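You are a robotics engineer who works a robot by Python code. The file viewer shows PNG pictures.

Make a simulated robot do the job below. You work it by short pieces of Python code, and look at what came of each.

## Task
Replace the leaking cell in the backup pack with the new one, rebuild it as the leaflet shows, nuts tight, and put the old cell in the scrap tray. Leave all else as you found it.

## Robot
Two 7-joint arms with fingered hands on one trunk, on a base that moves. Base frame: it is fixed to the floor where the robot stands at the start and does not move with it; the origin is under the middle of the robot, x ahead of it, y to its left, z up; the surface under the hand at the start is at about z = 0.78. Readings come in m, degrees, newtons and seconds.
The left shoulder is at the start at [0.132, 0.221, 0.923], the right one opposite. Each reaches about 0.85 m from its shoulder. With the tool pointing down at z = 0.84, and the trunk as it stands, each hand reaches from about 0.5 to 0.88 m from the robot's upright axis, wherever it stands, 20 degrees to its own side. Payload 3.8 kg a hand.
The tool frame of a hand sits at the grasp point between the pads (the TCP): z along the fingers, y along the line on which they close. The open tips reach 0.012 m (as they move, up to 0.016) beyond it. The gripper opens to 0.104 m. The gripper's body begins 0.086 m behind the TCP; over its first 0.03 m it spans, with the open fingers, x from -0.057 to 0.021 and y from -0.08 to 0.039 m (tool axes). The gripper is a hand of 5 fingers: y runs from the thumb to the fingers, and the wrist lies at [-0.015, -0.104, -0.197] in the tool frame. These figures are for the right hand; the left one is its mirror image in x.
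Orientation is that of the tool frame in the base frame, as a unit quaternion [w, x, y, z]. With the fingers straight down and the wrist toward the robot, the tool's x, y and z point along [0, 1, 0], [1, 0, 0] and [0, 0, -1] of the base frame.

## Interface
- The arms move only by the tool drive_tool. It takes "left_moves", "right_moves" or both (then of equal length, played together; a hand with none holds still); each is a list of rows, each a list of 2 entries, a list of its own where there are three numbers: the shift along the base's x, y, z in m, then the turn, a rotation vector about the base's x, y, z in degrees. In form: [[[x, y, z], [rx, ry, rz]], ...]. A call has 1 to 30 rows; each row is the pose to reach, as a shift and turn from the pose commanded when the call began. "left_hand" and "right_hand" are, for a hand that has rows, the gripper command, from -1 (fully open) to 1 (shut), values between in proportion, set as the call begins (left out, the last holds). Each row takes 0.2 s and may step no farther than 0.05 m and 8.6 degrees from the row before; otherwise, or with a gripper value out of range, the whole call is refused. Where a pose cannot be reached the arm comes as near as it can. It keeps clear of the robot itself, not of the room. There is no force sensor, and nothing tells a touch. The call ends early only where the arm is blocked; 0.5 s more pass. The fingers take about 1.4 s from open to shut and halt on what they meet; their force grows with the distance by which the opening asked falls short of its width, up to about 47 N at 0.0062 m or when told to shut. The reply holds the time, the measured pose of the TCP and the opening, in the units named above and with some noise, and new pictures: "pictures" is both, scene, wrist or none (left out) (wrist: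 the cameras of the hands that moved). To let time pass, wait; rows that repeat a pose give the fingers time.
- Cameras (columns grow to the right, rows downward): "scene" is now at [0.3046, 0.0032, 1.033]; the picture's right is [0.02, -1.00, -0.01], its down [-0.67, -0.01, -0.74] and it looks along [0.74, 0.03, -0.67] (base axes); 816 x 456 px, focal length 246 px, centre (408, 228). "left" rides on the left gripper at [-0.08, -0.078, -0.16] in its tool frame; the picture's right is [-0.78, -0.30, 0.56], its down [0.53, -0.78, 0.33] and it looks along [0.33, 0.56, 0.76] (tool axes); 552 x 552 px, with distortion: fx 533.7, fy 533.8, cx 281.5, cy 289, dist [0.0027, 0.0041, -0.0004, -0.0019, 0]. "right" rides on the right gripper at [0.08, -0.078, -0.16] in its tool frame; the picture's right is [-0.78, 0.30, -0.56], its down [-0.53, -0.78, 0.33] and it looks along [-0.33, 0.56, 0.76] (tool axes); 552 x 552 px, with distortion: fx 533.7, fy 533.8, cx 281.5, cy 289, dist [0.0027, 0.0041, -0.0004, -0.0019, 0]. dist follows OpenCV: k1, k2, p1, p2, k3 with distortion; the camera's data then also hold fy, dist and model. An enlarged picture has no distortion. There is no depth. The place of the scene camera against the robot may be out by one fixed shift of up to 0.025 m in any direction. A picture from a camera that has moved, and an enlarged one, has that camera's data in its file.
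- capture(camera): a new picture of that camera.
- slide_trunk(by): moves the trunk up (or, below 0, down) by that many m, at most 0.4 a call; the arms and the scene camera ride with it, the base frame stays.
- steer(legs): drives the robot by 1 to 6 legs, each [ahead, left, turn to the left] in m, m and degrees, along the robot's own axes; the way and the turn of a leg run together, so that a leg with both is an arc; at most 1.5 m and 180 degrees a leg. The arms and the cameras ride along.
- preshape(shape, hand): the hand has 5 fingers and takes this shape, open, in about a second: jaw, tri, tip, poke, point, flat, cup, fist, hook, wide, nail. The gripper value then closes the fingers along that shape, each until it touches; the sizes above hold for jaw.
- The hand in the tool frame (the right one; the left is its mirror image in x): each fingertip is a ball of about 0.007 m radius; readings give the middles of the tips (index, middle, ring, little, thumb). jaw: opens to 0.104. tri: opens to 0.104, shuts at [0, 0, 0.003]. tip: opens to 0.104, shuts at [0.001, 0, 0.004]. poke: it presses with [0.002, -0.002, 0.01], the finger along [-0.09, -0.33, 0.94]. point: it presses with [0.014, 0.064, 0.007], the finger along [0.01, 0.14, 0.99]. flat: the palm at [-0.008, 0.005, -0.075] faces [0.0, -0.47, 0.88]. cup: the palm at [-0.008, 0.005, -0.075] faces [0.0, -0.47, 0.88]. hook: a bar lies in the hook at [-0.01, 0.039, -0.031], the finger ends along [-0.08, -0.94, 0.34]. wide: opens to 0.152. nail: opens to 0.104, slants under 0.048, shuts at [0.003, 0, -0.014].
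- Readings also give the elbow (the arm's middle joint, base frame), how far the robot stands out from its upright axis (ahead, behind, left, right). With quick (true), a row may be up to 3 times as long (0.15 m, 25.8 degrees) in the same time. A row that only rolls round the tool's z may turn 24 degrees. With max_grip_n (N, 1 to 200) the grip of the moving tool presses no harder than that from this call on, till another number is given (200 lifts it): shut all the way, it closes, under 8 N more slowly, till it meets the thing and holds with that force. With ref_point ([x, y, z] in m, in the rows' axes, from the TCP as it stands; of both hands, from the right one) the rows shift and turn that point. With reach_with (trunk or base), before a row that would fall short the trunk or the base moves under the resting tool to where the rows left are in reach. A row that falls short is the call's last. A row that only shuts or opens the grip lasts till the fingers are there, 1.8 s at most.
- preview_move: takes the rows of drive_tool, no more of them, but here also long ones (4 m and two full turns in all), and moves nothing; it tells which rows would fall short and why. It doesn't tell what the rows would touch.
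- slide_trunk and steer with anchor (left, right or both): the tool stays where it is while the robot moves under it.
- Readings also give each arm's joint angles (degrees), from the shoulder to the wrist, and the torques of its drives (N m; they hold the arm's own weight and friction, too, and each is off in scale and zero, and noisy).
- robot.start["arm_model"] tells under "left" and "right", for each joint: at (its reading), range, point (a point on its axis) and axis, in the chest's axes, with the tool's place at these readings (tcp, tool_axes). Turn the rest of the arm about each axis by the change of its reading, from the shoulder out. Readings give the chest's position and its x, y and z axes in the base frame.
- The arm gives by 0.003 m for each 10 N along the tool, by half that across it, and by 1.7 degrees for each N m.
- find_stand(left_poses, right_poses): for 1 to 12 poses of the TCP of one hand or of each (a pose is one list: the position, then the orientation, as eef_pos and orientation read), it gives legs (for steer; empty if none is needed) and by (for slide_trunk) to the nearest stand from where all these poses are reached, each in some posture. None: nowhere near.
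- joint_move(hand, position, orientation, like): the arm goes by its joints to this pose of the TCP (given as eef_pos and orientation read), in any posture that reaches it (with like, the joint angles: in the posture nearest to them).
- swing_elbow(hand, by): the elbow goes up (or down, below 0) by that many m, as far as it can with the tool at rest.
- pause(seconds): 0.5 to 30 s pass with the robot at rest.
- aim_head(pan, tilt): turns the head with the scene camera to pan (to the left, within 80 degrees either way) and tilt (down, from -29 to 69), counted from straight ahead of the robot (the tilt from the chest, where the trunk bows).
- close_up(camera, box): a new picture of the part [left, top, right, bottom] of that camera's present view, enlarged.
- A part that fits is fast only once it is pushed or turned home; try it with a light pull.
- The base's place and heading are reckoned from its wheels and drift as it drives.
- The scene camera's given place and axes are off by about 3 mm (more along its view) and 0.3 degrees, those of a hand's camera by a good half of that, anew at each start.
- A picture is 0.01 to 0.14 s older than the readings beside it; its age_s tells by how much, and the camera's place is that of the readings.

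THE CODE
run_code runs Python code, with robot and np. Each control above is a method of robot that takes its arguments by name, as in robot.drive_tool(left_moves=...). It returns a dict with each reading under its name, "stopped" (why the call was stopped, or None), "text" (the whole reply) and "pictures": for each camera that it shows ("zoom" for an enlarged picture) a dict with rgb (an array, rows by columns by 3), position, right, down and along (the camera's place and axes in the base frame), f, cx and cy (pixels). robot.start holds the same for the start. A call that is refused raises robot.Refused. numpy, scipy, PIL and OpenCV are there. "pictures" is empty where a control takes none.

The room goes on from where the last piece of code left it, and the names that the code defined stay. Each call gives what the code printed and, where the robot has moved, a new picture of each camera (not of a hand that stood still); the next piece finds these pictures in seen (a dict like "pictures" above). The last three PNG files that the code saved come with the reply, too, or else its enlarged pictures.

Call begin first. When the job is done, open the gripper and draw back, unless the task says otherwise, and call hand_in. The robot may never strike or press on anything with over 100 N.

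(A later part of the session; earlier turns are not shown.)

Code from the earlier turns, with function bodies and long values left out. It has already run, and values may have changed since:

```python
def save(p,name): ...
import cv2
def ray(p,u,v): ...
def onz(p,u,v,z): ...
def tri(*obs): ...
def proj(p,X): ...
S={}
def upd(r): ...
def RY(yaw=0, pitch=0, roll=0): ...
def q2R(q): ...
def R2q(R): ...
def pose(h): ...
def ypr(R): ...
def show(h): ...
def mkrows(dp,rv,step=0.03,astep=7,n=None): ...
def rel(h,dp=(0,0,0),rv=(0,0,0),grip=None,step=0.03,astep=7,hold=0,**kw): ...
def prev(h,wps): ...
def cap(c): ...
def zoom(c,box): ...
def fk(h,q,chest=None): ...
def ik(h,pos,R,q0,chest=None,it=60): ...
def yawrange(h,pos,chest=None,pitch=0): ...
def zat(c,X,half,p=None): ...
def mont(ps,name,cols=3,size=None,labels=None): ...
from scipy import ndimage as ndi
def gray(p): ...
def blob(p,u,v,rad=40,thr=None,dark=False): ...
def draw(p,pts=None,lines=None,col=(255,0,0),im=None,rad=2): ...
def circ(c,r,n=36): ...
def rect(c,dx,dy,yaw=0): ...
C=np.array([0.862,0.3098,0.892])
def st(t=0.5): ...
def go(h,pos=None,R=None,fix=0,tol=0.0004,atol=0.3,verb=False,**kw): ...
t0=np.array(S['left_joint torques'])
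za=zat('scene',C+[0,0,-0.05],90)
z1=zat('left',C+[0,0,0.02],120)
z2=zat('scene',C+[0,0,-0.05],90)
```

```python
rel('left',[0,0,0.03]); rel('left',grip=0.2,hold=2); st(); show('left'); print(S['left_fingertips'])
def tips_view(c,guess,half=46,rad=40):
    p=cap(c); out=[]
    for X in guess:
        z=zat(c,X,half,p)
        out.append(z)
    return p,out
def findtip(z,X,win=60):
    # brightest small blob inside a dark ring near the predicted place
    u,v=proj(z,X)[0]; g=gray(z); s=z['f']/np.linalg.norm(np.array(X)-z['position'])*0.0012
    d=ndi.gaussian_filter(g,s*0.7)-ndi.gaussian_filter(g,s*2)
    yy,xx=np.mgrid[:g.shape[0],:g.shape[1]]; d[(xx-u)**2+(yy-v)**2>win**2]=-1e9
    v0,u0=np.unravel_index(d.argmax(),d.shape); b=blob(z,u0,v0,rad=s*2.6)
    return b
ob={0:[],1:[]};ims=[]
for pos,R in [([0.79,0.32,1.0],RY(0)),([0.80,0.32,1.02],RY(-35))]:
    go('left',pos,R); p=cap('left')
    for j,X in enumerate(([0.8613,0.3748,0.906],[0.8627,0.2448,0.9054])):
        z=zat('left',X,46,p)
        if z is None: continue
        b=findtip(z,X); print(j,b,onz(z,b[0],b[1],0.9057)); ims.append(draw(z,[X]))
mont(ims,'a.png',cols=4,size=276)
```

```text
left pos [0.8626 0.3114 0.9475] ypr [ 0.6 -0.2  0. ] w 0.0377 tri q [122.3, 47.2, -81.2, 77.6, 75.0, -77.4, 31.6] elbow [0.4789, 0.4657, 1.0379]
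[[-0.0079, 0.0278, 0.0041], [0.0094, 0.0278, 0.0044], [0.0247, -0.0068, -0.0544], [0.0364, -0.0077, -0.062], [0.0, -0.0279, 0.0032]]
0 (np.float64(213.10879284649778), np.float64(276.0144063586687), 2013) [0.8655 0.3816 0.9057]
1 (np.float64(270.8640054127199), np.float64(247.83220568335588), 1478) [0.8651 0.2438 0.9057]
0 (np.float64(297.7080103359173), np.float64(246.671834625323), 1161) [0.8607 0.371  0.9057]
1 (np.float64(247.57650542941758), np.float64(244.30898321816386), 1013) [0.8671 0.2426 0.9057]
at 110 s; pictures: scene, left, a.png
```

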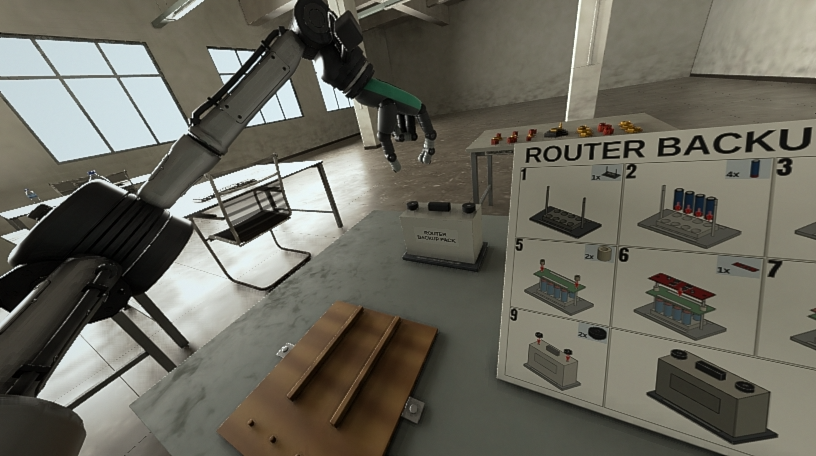

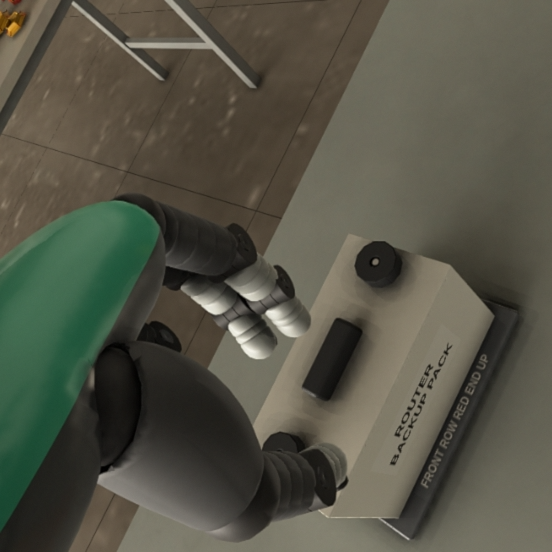

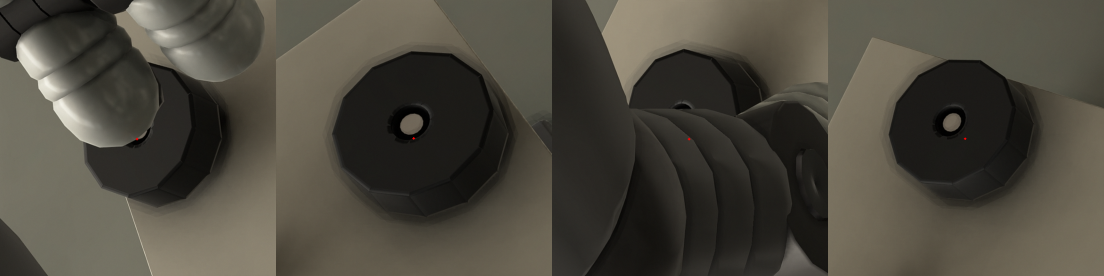

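```python
C=np.array([0.8645,0.309,0.892])
go('left',[C[0],C[1],0.94],RY(0.6))
go('left',[C[0],C[1],0.905],RY(0.6),step=0.012,fix=2); show('left')
rel('left',grip=0.55,hold=1); print(S['left_width'],S['left_fingertips'])
ims=[]
for F in(5,10,15):
    r=rel('left',grip=1,hold=4,max_grip_n=F); st(); print(F,S['left_width'],S['left_eef_pos'],np.array(S['left_fingertips'])[[0,1,4]].tolist())
    ims.append(zat('left',C+[0,0,0.015],90))
    if S['left_width']<0.006: break
print(r['text'][-400:])
mont(ims,'a.png')
```

```text
left pos [0.8649 0.3088 0.9054] ypr [0.6 0.  0.5] w 0.0385 tri q [121.6, 48.6, -85.6, 80.7, 74.4, -72.7, 34.2] elbow [0.4771, 0.4705, 1.0241]
0.023 [[-0.0068, 0.0116, 0.0012], [0.009, 0.0113, 0.0001], [0.0249, -0.0063, -0.0568], [0.0365, -0.0071, -0.0628], [-0.0003, -0.0068, -0.0009]]
5 0.0002 [0.867, 0.3094, 0.9123] [[-0.0103, 0.008, 0.0044], [0.0088, 0.0081, 0.0041], [-0.0001, -0.012, 0.0035]]
69, 0.01]
right_elbow: [0.3877, -0.411, 1.0965]
left joints allow a turn about the tool's z of: [80.0, -100.0]
trunk travel left (down, up): [-0.084, 0.372]
robot x, y, heading: [0.1566, 0.0498, -0.7]
stands out: [0.757, 0.352, 0.488, 0.528]
chest position: [0.2273, 0.0496, 0.9944]
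chest axes: [[0.9359, -0.004, -0.3523], [0.0044, 1.0, 0.0002], [0.3523, -0.0017, 0.9359]]
head pan, tilt: [30.0, 9.9]
at 119 s; pictures: scene, left, a.png
```

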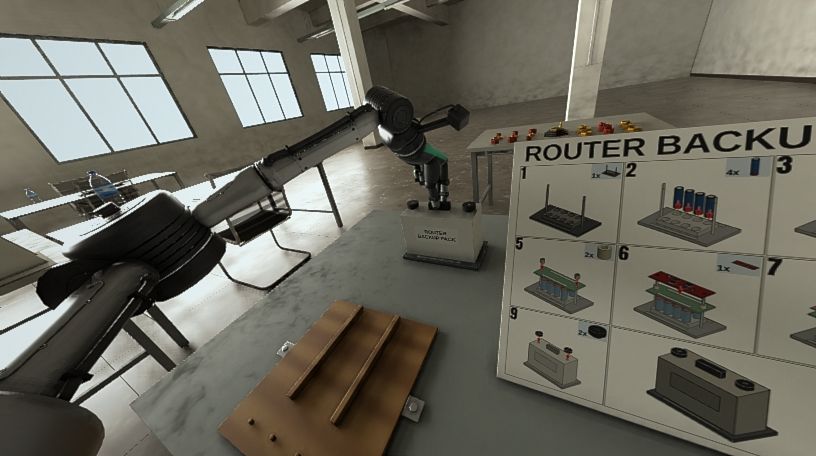

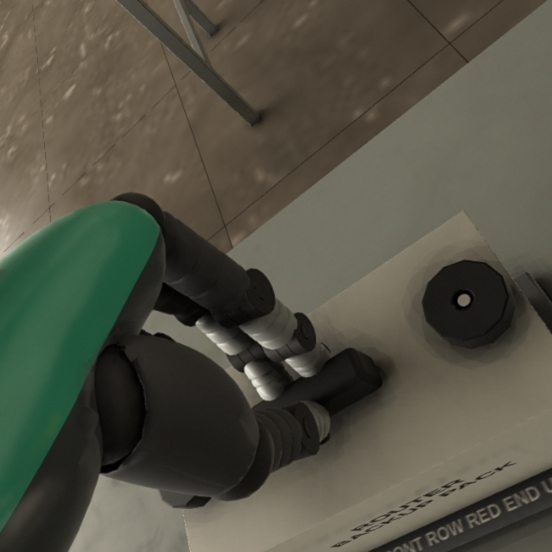

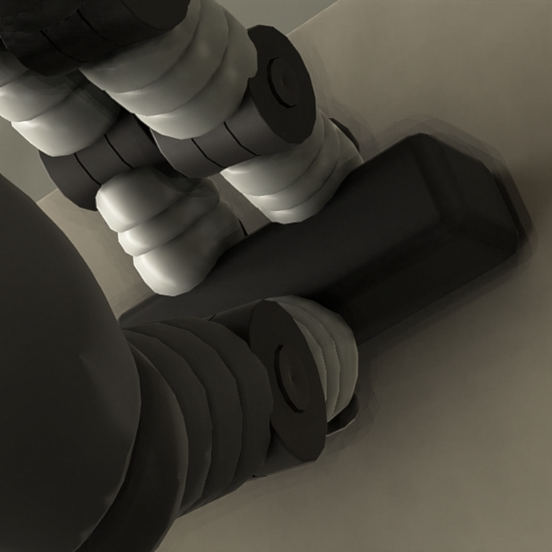

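```python
def tipsW(h):
    p,R=pose(h); return p+R.apply(np.array(S[h+'_fingertips']))
def drawtips(z,h,im=None,idx=(0,1,4),col=(0,255,0)):
    im=np.ascontiguousarray(np.asarray(z['rgb']).astype(np.uint8)).copy() if im is None else im
    for X in tipsW(h)[list(idx)]:
        u,v=proj(z,X)[0]; rr=0.007*z['f']/((X-z['position'])@z['along'])
        cv2.circle(im,(int(u),int(v)),int(rr),col,1,cv2.LINE_AA)
    return im
st(); print(S['left_width'],S['left_eef_pos'],S['left_fingertips'],S['left_joint torques'],t0)
z1=zat('left',C+[0,0,0.015],90); z2=zat('scene',C+[0,0,0.02],68)
mont([drawtips(z1,'left'),drawtips(z2,'left')],'a.png')
```

```text
0.0002 [0.8669, 0.3094, 0.9125] [[-0.0103, 0.008, 0.0044], [0.0088, 0.0081, 0.0041], [0.025, -0.0051, -0.0639], [0.0372, -0.0058, -0.0686], [-0.0001, -0.012, 0.0035]] [5.07, -2.84, 0.86, 2.48, 1.72, -1.32, -0.32] [16.26 -0.84  8.    0.14 -0.43  0.64 -0.22]
at 120 s; pictures: scene, a.png
```

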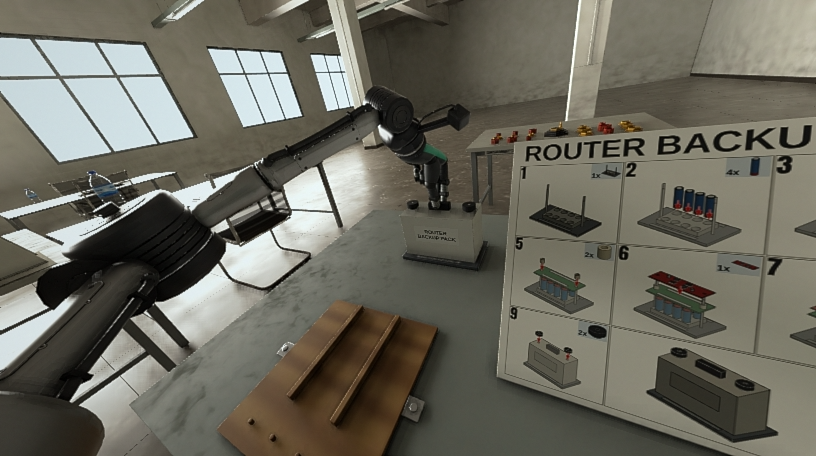

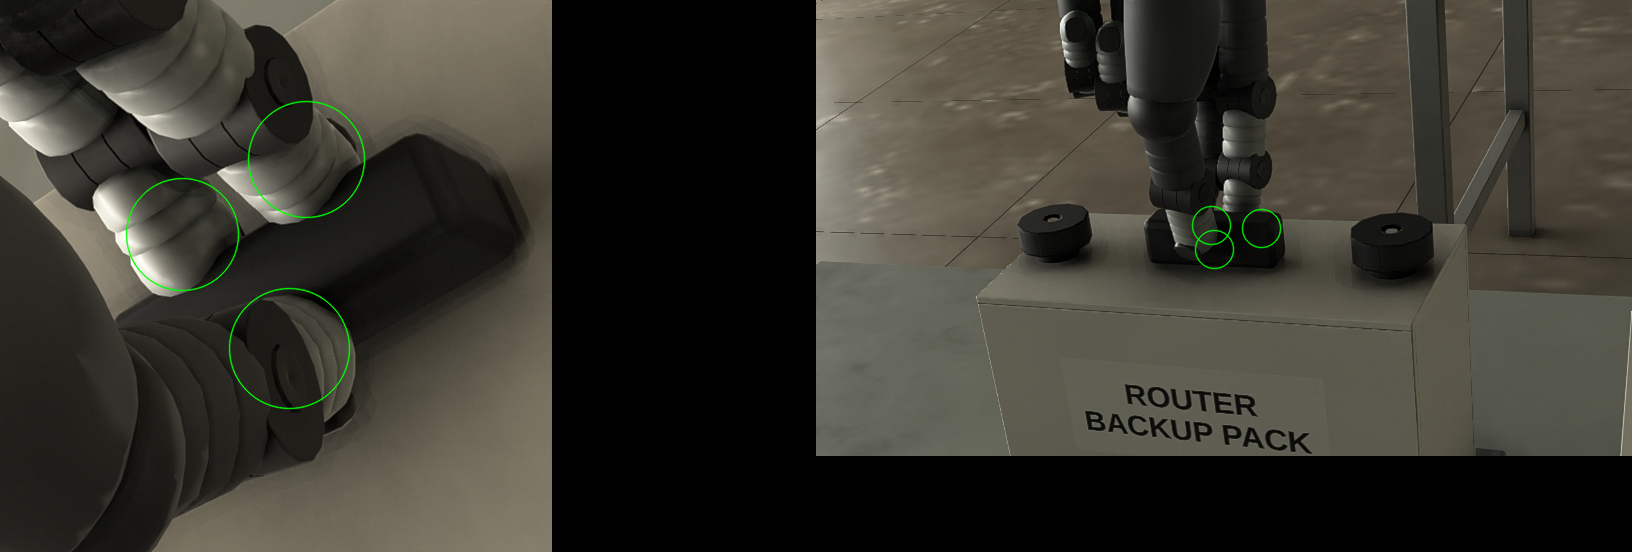

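```python
rel('left',[0,0,0.012],grip=0.2,hold=2,max_grip_n=200); rel('left',[0,0,0.02]); st(); show('left'); print(S['left_fingertips'])
ims=[]
for g in(0.2,0.4,0.55,0.7):
    rel('left',grip=g,hold=2); st(); print(g,S['left_width'],np.array(S['left_fingertips'])[[0,1,4]].tolist())
    p,_=pose('left')
    z1=zat('left',p,110); z2=zat('scene',p+[0,0,-0.0],68); ims.append((drawtips(z1,'left'),drawtips(z2,'left')))
mont([i[0] for i in ims],'a.png',cols=2); mont([i[1] for i in ims],'b.png',cols=2)
```

```text
left pos [0.8643 0.307  0.9325] ypr [0.2 0.2 0.5] w 0.0404 tri q [123.6, 47.6, -83.8, 79.0, 75.3, -75.9, 32.8] elbow [0.4754, 0.4648, 1.0311]
[[-0.0091, 0.0284, 0.0032], [0.0086, 0.0274, 0.0046], [0.025, -0.0081, -0.0556], [0.0366, -0.0083, -0.0617], [0.0001, -0.0302, 0.0032]]
0.2 0.0404 [[-0.0091, 0.0284, 0.0032], [0.0086, 0.0274, 0.0046], [0.0001, -0.0302, 0.0032]]
0.4 0.0311 [[-0.0075, 0.0228, 0.0046], [0.0096, 0.0227, 0.003], [-0.0004, -0.0237, 0.0037]]
0.55 0.0227 [[-0.009, 0.0194, 0.0044], [0.0089, 0.0187, 0.0034], [-0.0002, -0.0198, 0.0029]]
0.7 0.0143 [[-0.0094, 0.0151, 0.0034], [0.0076, 0.0148, 0.0044], [0.0003, -0.0156, 0.0035]]
at 128 s; pictures: scene, left, a.png, b.png
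```

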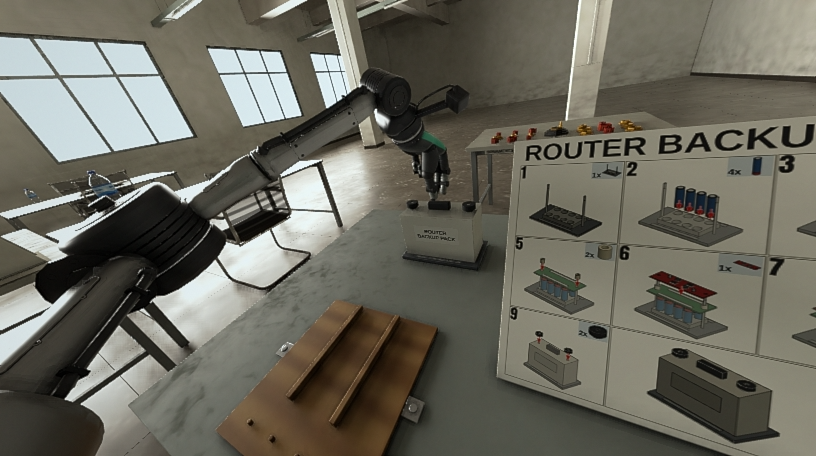

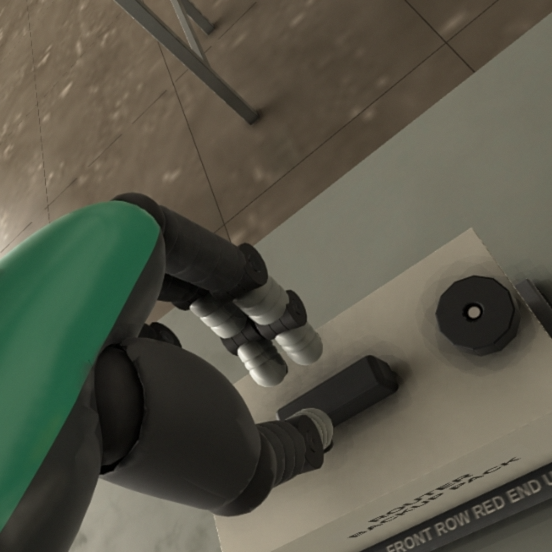

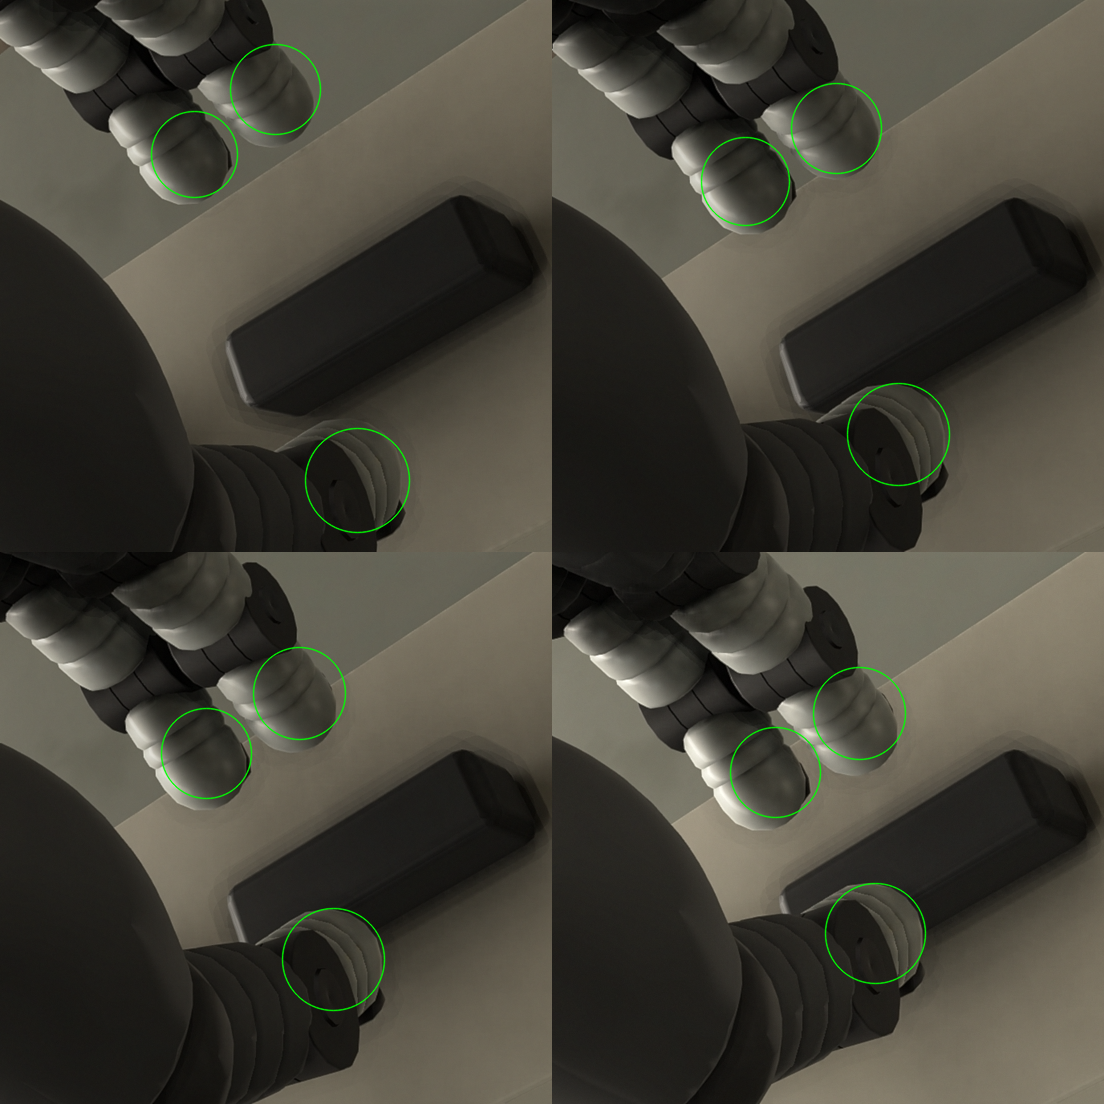

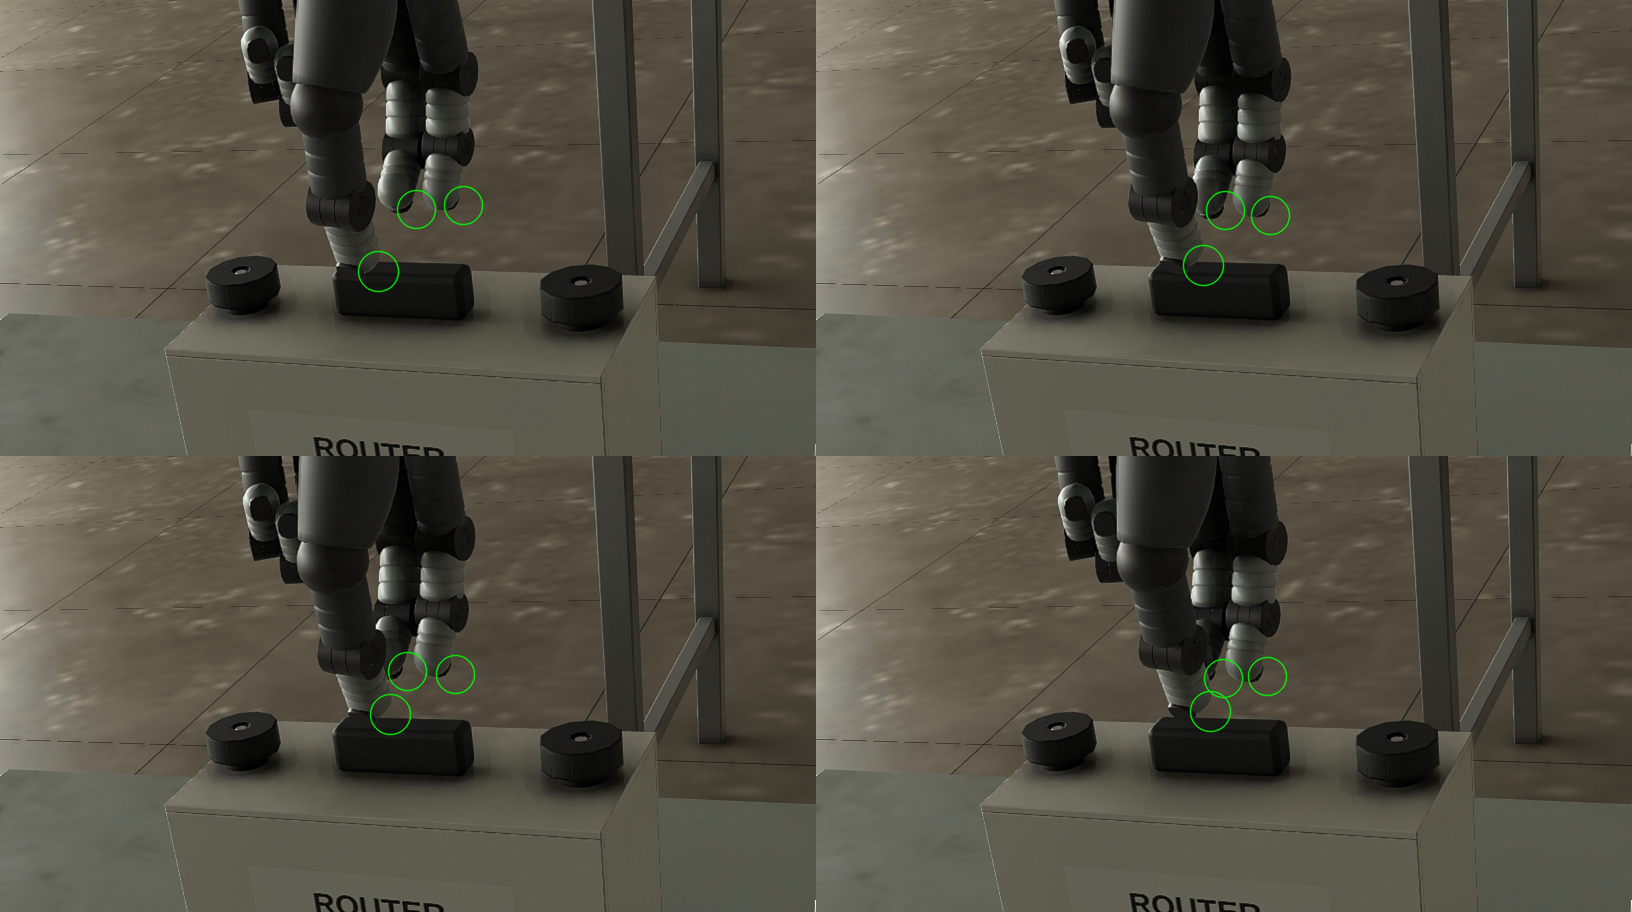

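```python
def jac(h):
    p,Rm,pts,ax=fk(h,S[h+'_joint angles'])
    return np.cross(ax,p-pts), ax   # 7x3 each
def tq(h): return np.array(S[h+'_joint torques'],float)
WT=1/np.array([0.35,0.35,0.2,0.15,0.04,0.03,0.02])
def force(h,t0,full=False):
    Jv,Jw=jac(h); dt=tq(h)-t0
    if full:
        A=np.hstack([Jv,Jw]); return np.linalg.lstsq(-A*WT[:,None],dt*WT,rcond=None)[0]
    return np.linalg.lstsq(-Jv*WT[:,None],dt*WT,rcond=None)[0]   # force of the world on the hand
def touch(h,dz=0.001,n=15,fmax=2.0,verb=True,d=(0,0,-1),t0=None):
    t0=tq(h) if t0 is None else t0; d=np.array(d,float)
    for i in range(n):
        rel(h,d*dz,hold=1); F=force(h,t0)
        if verb: print('  ',pose(h)[0],F.round(1))
        if -F@d>fmax: return True
    return False
rel('left',grip=0.2,hold=1)
go('left',[C[0],C[1],0.912],RY(0.6),step=0.01,fix=1); show('left')
print(touch('left',n=12)); print(S['left_fingertips'])
z1=zat('left',C+[0,0,0.01],110); z2=zat('scene',C+[0,0,0.01],68)
rel('left',[0,0,0.005]); st()
mont([z1,z2],'a.png')
```

```text
left pos [0.8647 0.3091 0.9129] ypr [0.5 0.2 0.1] w 0.0404 tri q [121.4, 48.9, -83.8, 81.0, 74.2, -73.8, 34.1] elbow [0.4786, 0.4717, 1.021]
   [0.8641 0.3078 0.911 ] [-0.5  0.   0.2]
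   [0.8652 0.3065 0.9106] [-0.2 -0.3  0.3]
   [0.8648 0.3064 0.91  ] [ 0.8 -0.1 -0.7]
   [0.8651 0.3065 0.9096] [-0.2  0.   0.3]
   [0.8655 0.3077 0.9078] [ 0.3 -0.1 -0.4]
   [0.864  0.3073 0.9055] [-0.6 -0.1  0.3]
   [0.8649 0.3077 0.9041] [-0.8 -0.1  0.4]
   [0.8652 0.3076 0.9039] [-0.  -0.1  0.9]
   [0.8647 0.308  0.9037] [-0.9 -0.1  3.3]
True
[[-0.0093, 0.0279, 0.004], [0.0084, 0.0288, 0.0036], [0.0252, -0.0069, -0.055], [0.0371, -0.0079, -0.0618], [0.0005, -0.029, 0.0029]]
at 139 s; pictures: scene, left, a.png
```

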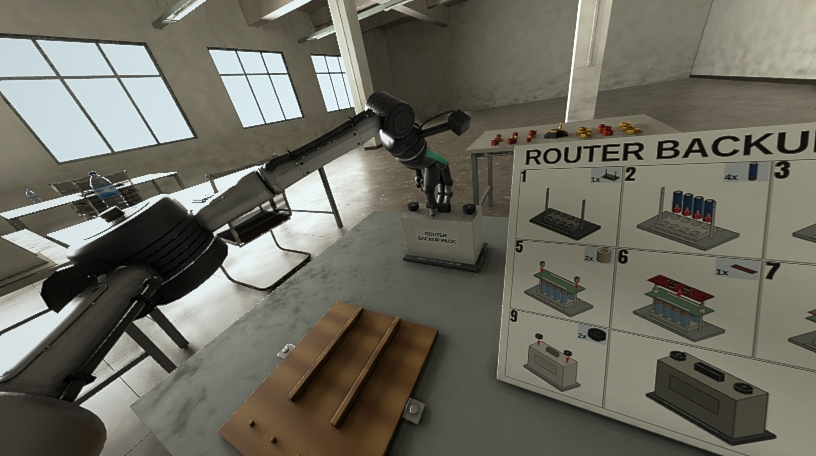

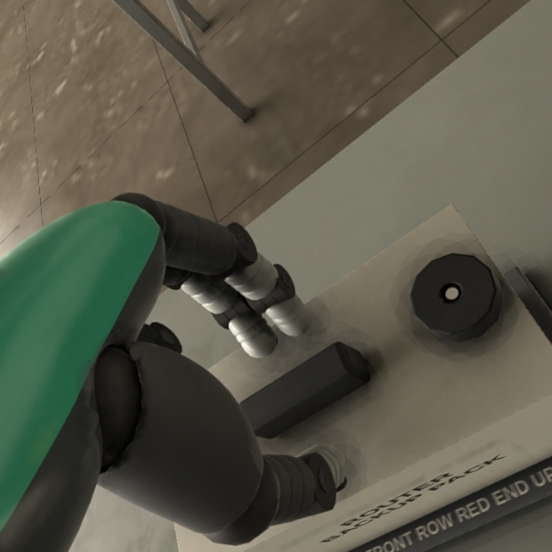

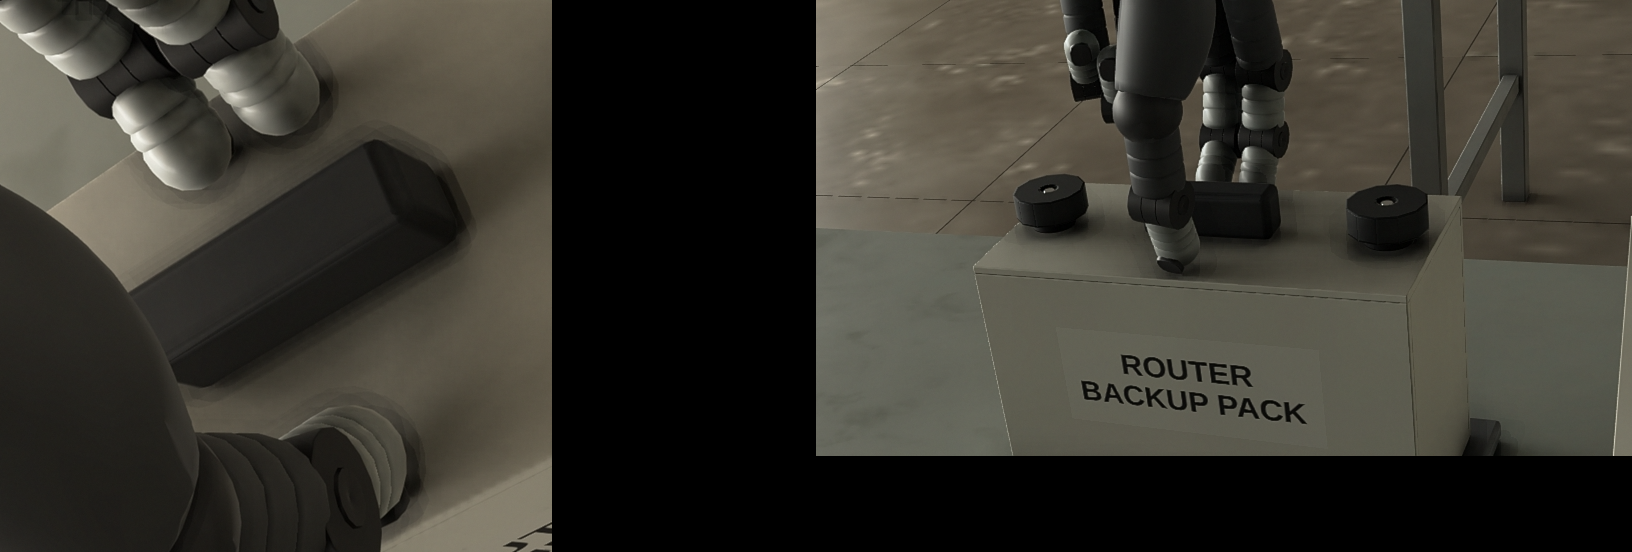

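```python
def W2G(w): return 1-2*w/0.104
rel('left',[0,0,0.015]); rel('left',grip=W2G(0.025),hold=1)
go('left',[C[0]+0.0005,C[1],0.9078],RY(0.6),step=0.005,fix=2); show('left')
t0=tq('left'); ims=[]
for F in(5,12,20):
    r=rel('left',grip=1,hold=4,max_grip_n=F); st(); print(F,S['left_width'],S['left_eef_pos'],np.array(S['left_fingertips'])[[0,1,4]].tolist(),force('left',t0).round(1))
    ims.append(zat('left',C+[0,0,0.015],90))
    if S['left_width']<0.008: break
mont(ims,'a.png')
```

```text
left pos [0.8658 0.3091 0.9085] ypr [ 0.8 -0.2  0.2] w 0.0256 tri q [119.9, 48.5, -83.5, 80.2, 73.6, -73.6, 34.0] elbow [0.4758, 0.4681, 1.0217]
5 0.0002 [0.868, 0.2996, 0.9216] [[-0.0084, -0.002, 0.0029], [0.0094, 0.0052, 0.0046], [0.0007, -0.0014, 0.0011]] [  8.6 -10.5  17.7]
at 148 s; pictures: scene, right, left, a.png
```

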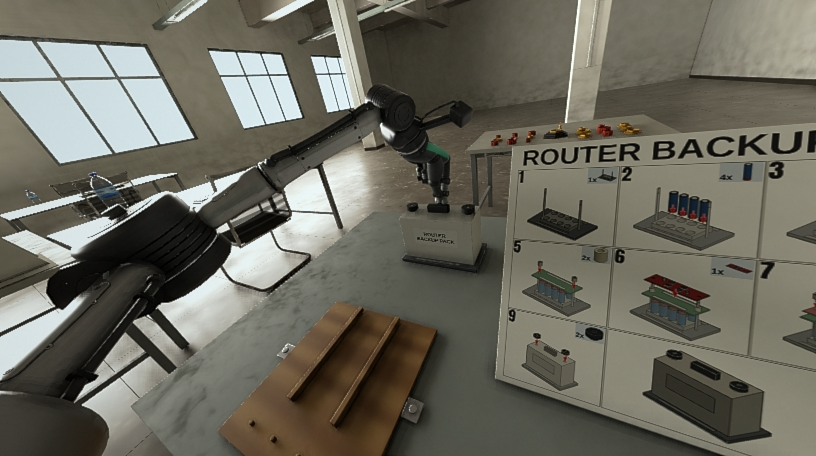

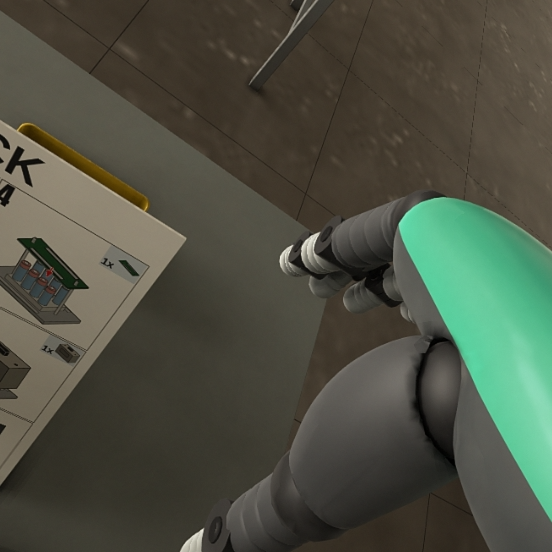

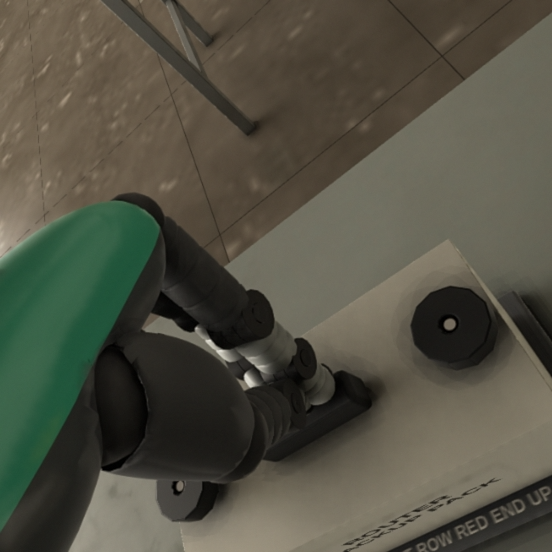

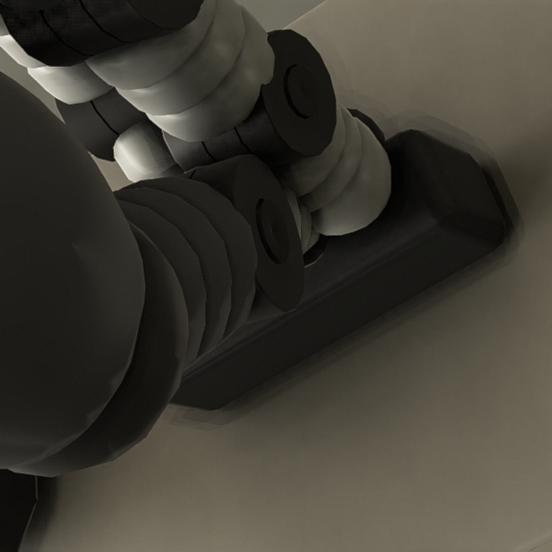

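```python
rel('left',[0,0,0.02],hold=1,max_grip_n=200); rel('left',grip=W2G(0.026),hold=2); st(); show('left')
z=zat('left',[0.865,0.244,0.9057],46); b=findtip(z,[0.865,0.244,0.9057]); print(onz(z,b[0],b[1],0.9057))
z1=zat('left',C+[0,0,0.01],130); 
L=[rect(C,0.078,0.161,0.6),rect(C+[0,0,0.016],0.014,0.05,0.6),rect(C,0.014,0.05,0.6)]
mont([draw(z1,lines=L)],'a.png')
```

```text
left pos [0.8653 0.3071 0.9284] ypr [ 0.7 -0.3  0.2] w 0.0102 tri q [121.5, 47.5, -82.4, 78.7, 74.3, -75.8, 32.9] elbow [0.484, 0.467, 1.0272]
[0.8671 0.2436 0.9057]
at 158 s; pictures: scene, right, left, a.png
```

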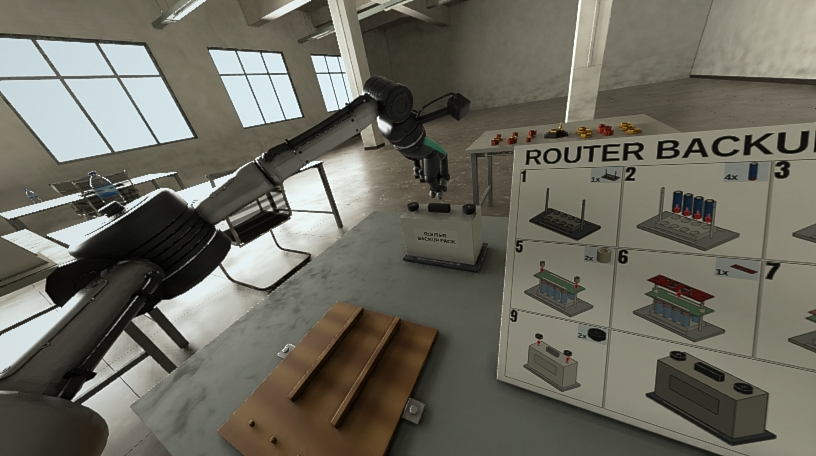

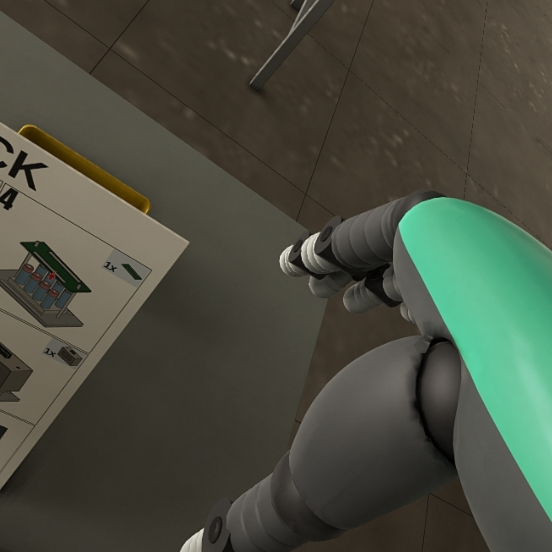

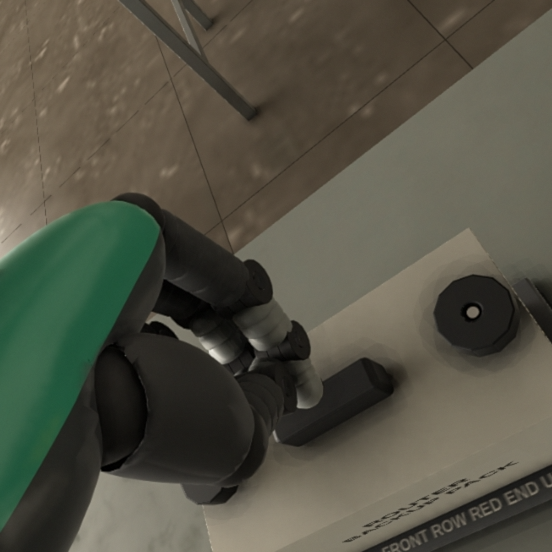

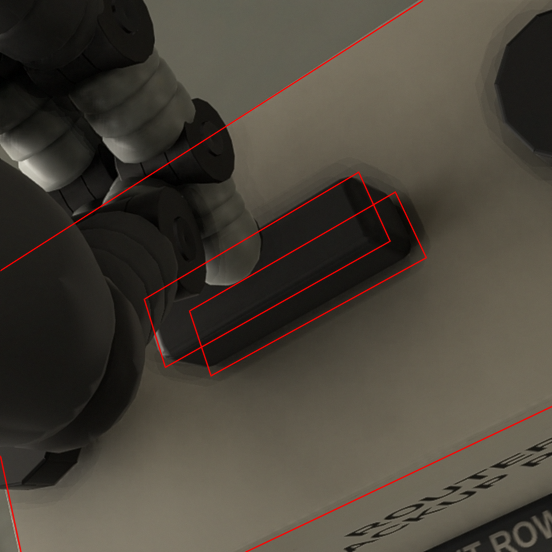

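```python
rel('left',[0,0,0.02]); rel('left',grip=-1,hold=5); st(); show('left'); print(S['left_fingertips'])
rel('left',grip=W2G(0.026),hold=3); st(); show('left'); print(S['left_fingertips'])
```

```text
left pos [0.8663 0.3091 0.9457] ypr [ 0.7 -0.3  0.2] w 0.1028 tri q [123.8, 46.4, -83.0, 76.5, 75.8, -77.0, 31.6] elbow [0.483, 0.4612, 1.0362]
[[-0.0084, 0.054, 0.0045], [0.0089, 0.0593, 0.0044], [0.0251, -0.0067, -0.0553], [0.0367, -0.0078, -0.0621], [-0.0002, -0.0596, 0.0014]]
left pos [0.8663 0.3091 0.9457] ypr [ 0.7 -0.3  0.2] w 0.0252 tri q [123.8, 46.4, -83.0, 76.5, 75.8, -77.0, 31.6] elbow [0.483, 0.4612, 1.0362]
[[-0.0071, 0.0202, 0.0034], [0.0088, 0.0196, 0.0036], [0.0251, -0.0067, -0.0553], [0.0367, -0.0078, -0.0621], [0.0002, -0.0208, 0.0025]]
at 166 s; pictures: scene, left
```

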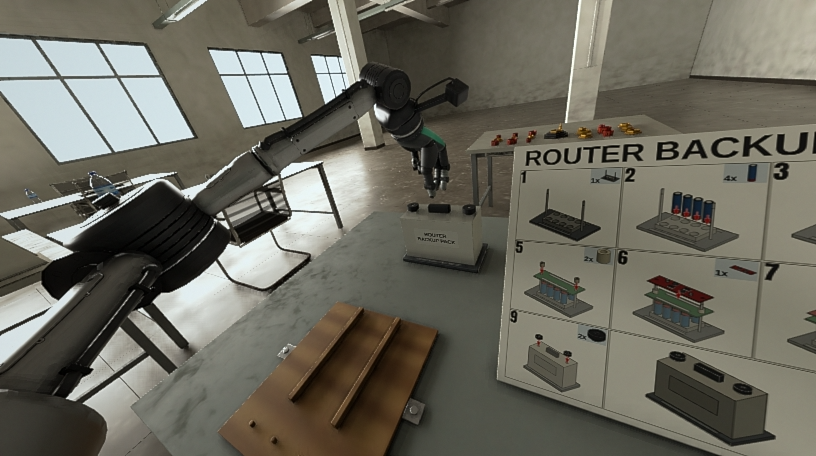

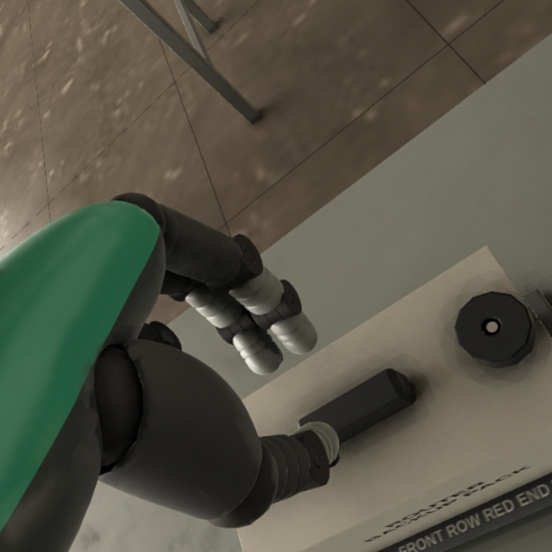

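```python
C=np.array([0.866,0.309,0.892])
go('left',[C[0],C[1],0.915],RY(0.6),step=0.01)
go('left',[C[0],C[1],0.9065],RY(0.6),step=0.003,fix=2); show('left')
t0=tq('left'); ims=[]; im2=[]
for w in(0.022,0.0185,0.015,0.0115,0.008):
    r=rel('left',grip=W2G(w),hold=2); st(); F=force('left',t0)
    print(w,S['left_width'],S['left_eef_pos'],np.array(S['left_fingertips'])[[0,1,4]].tolist(),F.round(1))
    ims.append(drawtips(zat('left',C+[0,0,0.015],80),'left')); im2.append(zat('scene',C+[0,0,0.02],68))
    if F[2]>5: break
mont(ims,'a.png'); mont(im2,'b.png',cols=2)
```

```text
left pos [0.867  0.3101 0.9066] ypr [ 0.6 -0.2  0. ] w 0.0252 tri q [119.5, 48.7, -83.3, 80.2, 73.7, -73.2, 33.7] elbow [0.476, 0.4702, 1.0184]
0.022 0.0233 [0.867, 0.31, 0.9066] [[-0.0082, 0.0179, 0.0042], [0.0084, 0.0182, 0.0036], [0.0, -0.0187, 0.0034]] [ 0.  -0.1 -0.1]
0.0185 0.0181 [0.8669, 0.31, 0.9068] [[-0.0085, 0.0159, 0.0038], [0.0093, 0.0171, 0.0032], [-0.0002, -0.0177, 0.0025]] [-0. -0. -0.]
0.015 0.0144 [0.8668, 0.31, 0.9069] [[-0.009, 0.0145, 0.0038], [0.0084, 0.0148, 0.0034], [0.0009, -0.0157, 0.0028]] [-0.3 -0.1  0.2]
0.0115 0.0116 [0.8666, 0.3099, 0.9051] [[-0.0088, 0.0136, 0.0041], [0.008, 0.0126, 0.0043], [-0.0005, -0.0165, 0.0031]] [-1.5 -0.2  0.6]
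0.008 0.0066 [0.8658, 0.3089, 0.9062] [[-0.0093, 0.0124, 0.0054], [0.0094, 0.0116, 0.0051], [0.0004, -0.0152, 0.0029]] [-1.5  0.3  1.7]
at 180 s; pictures: scene, left, a.png, b.png
```

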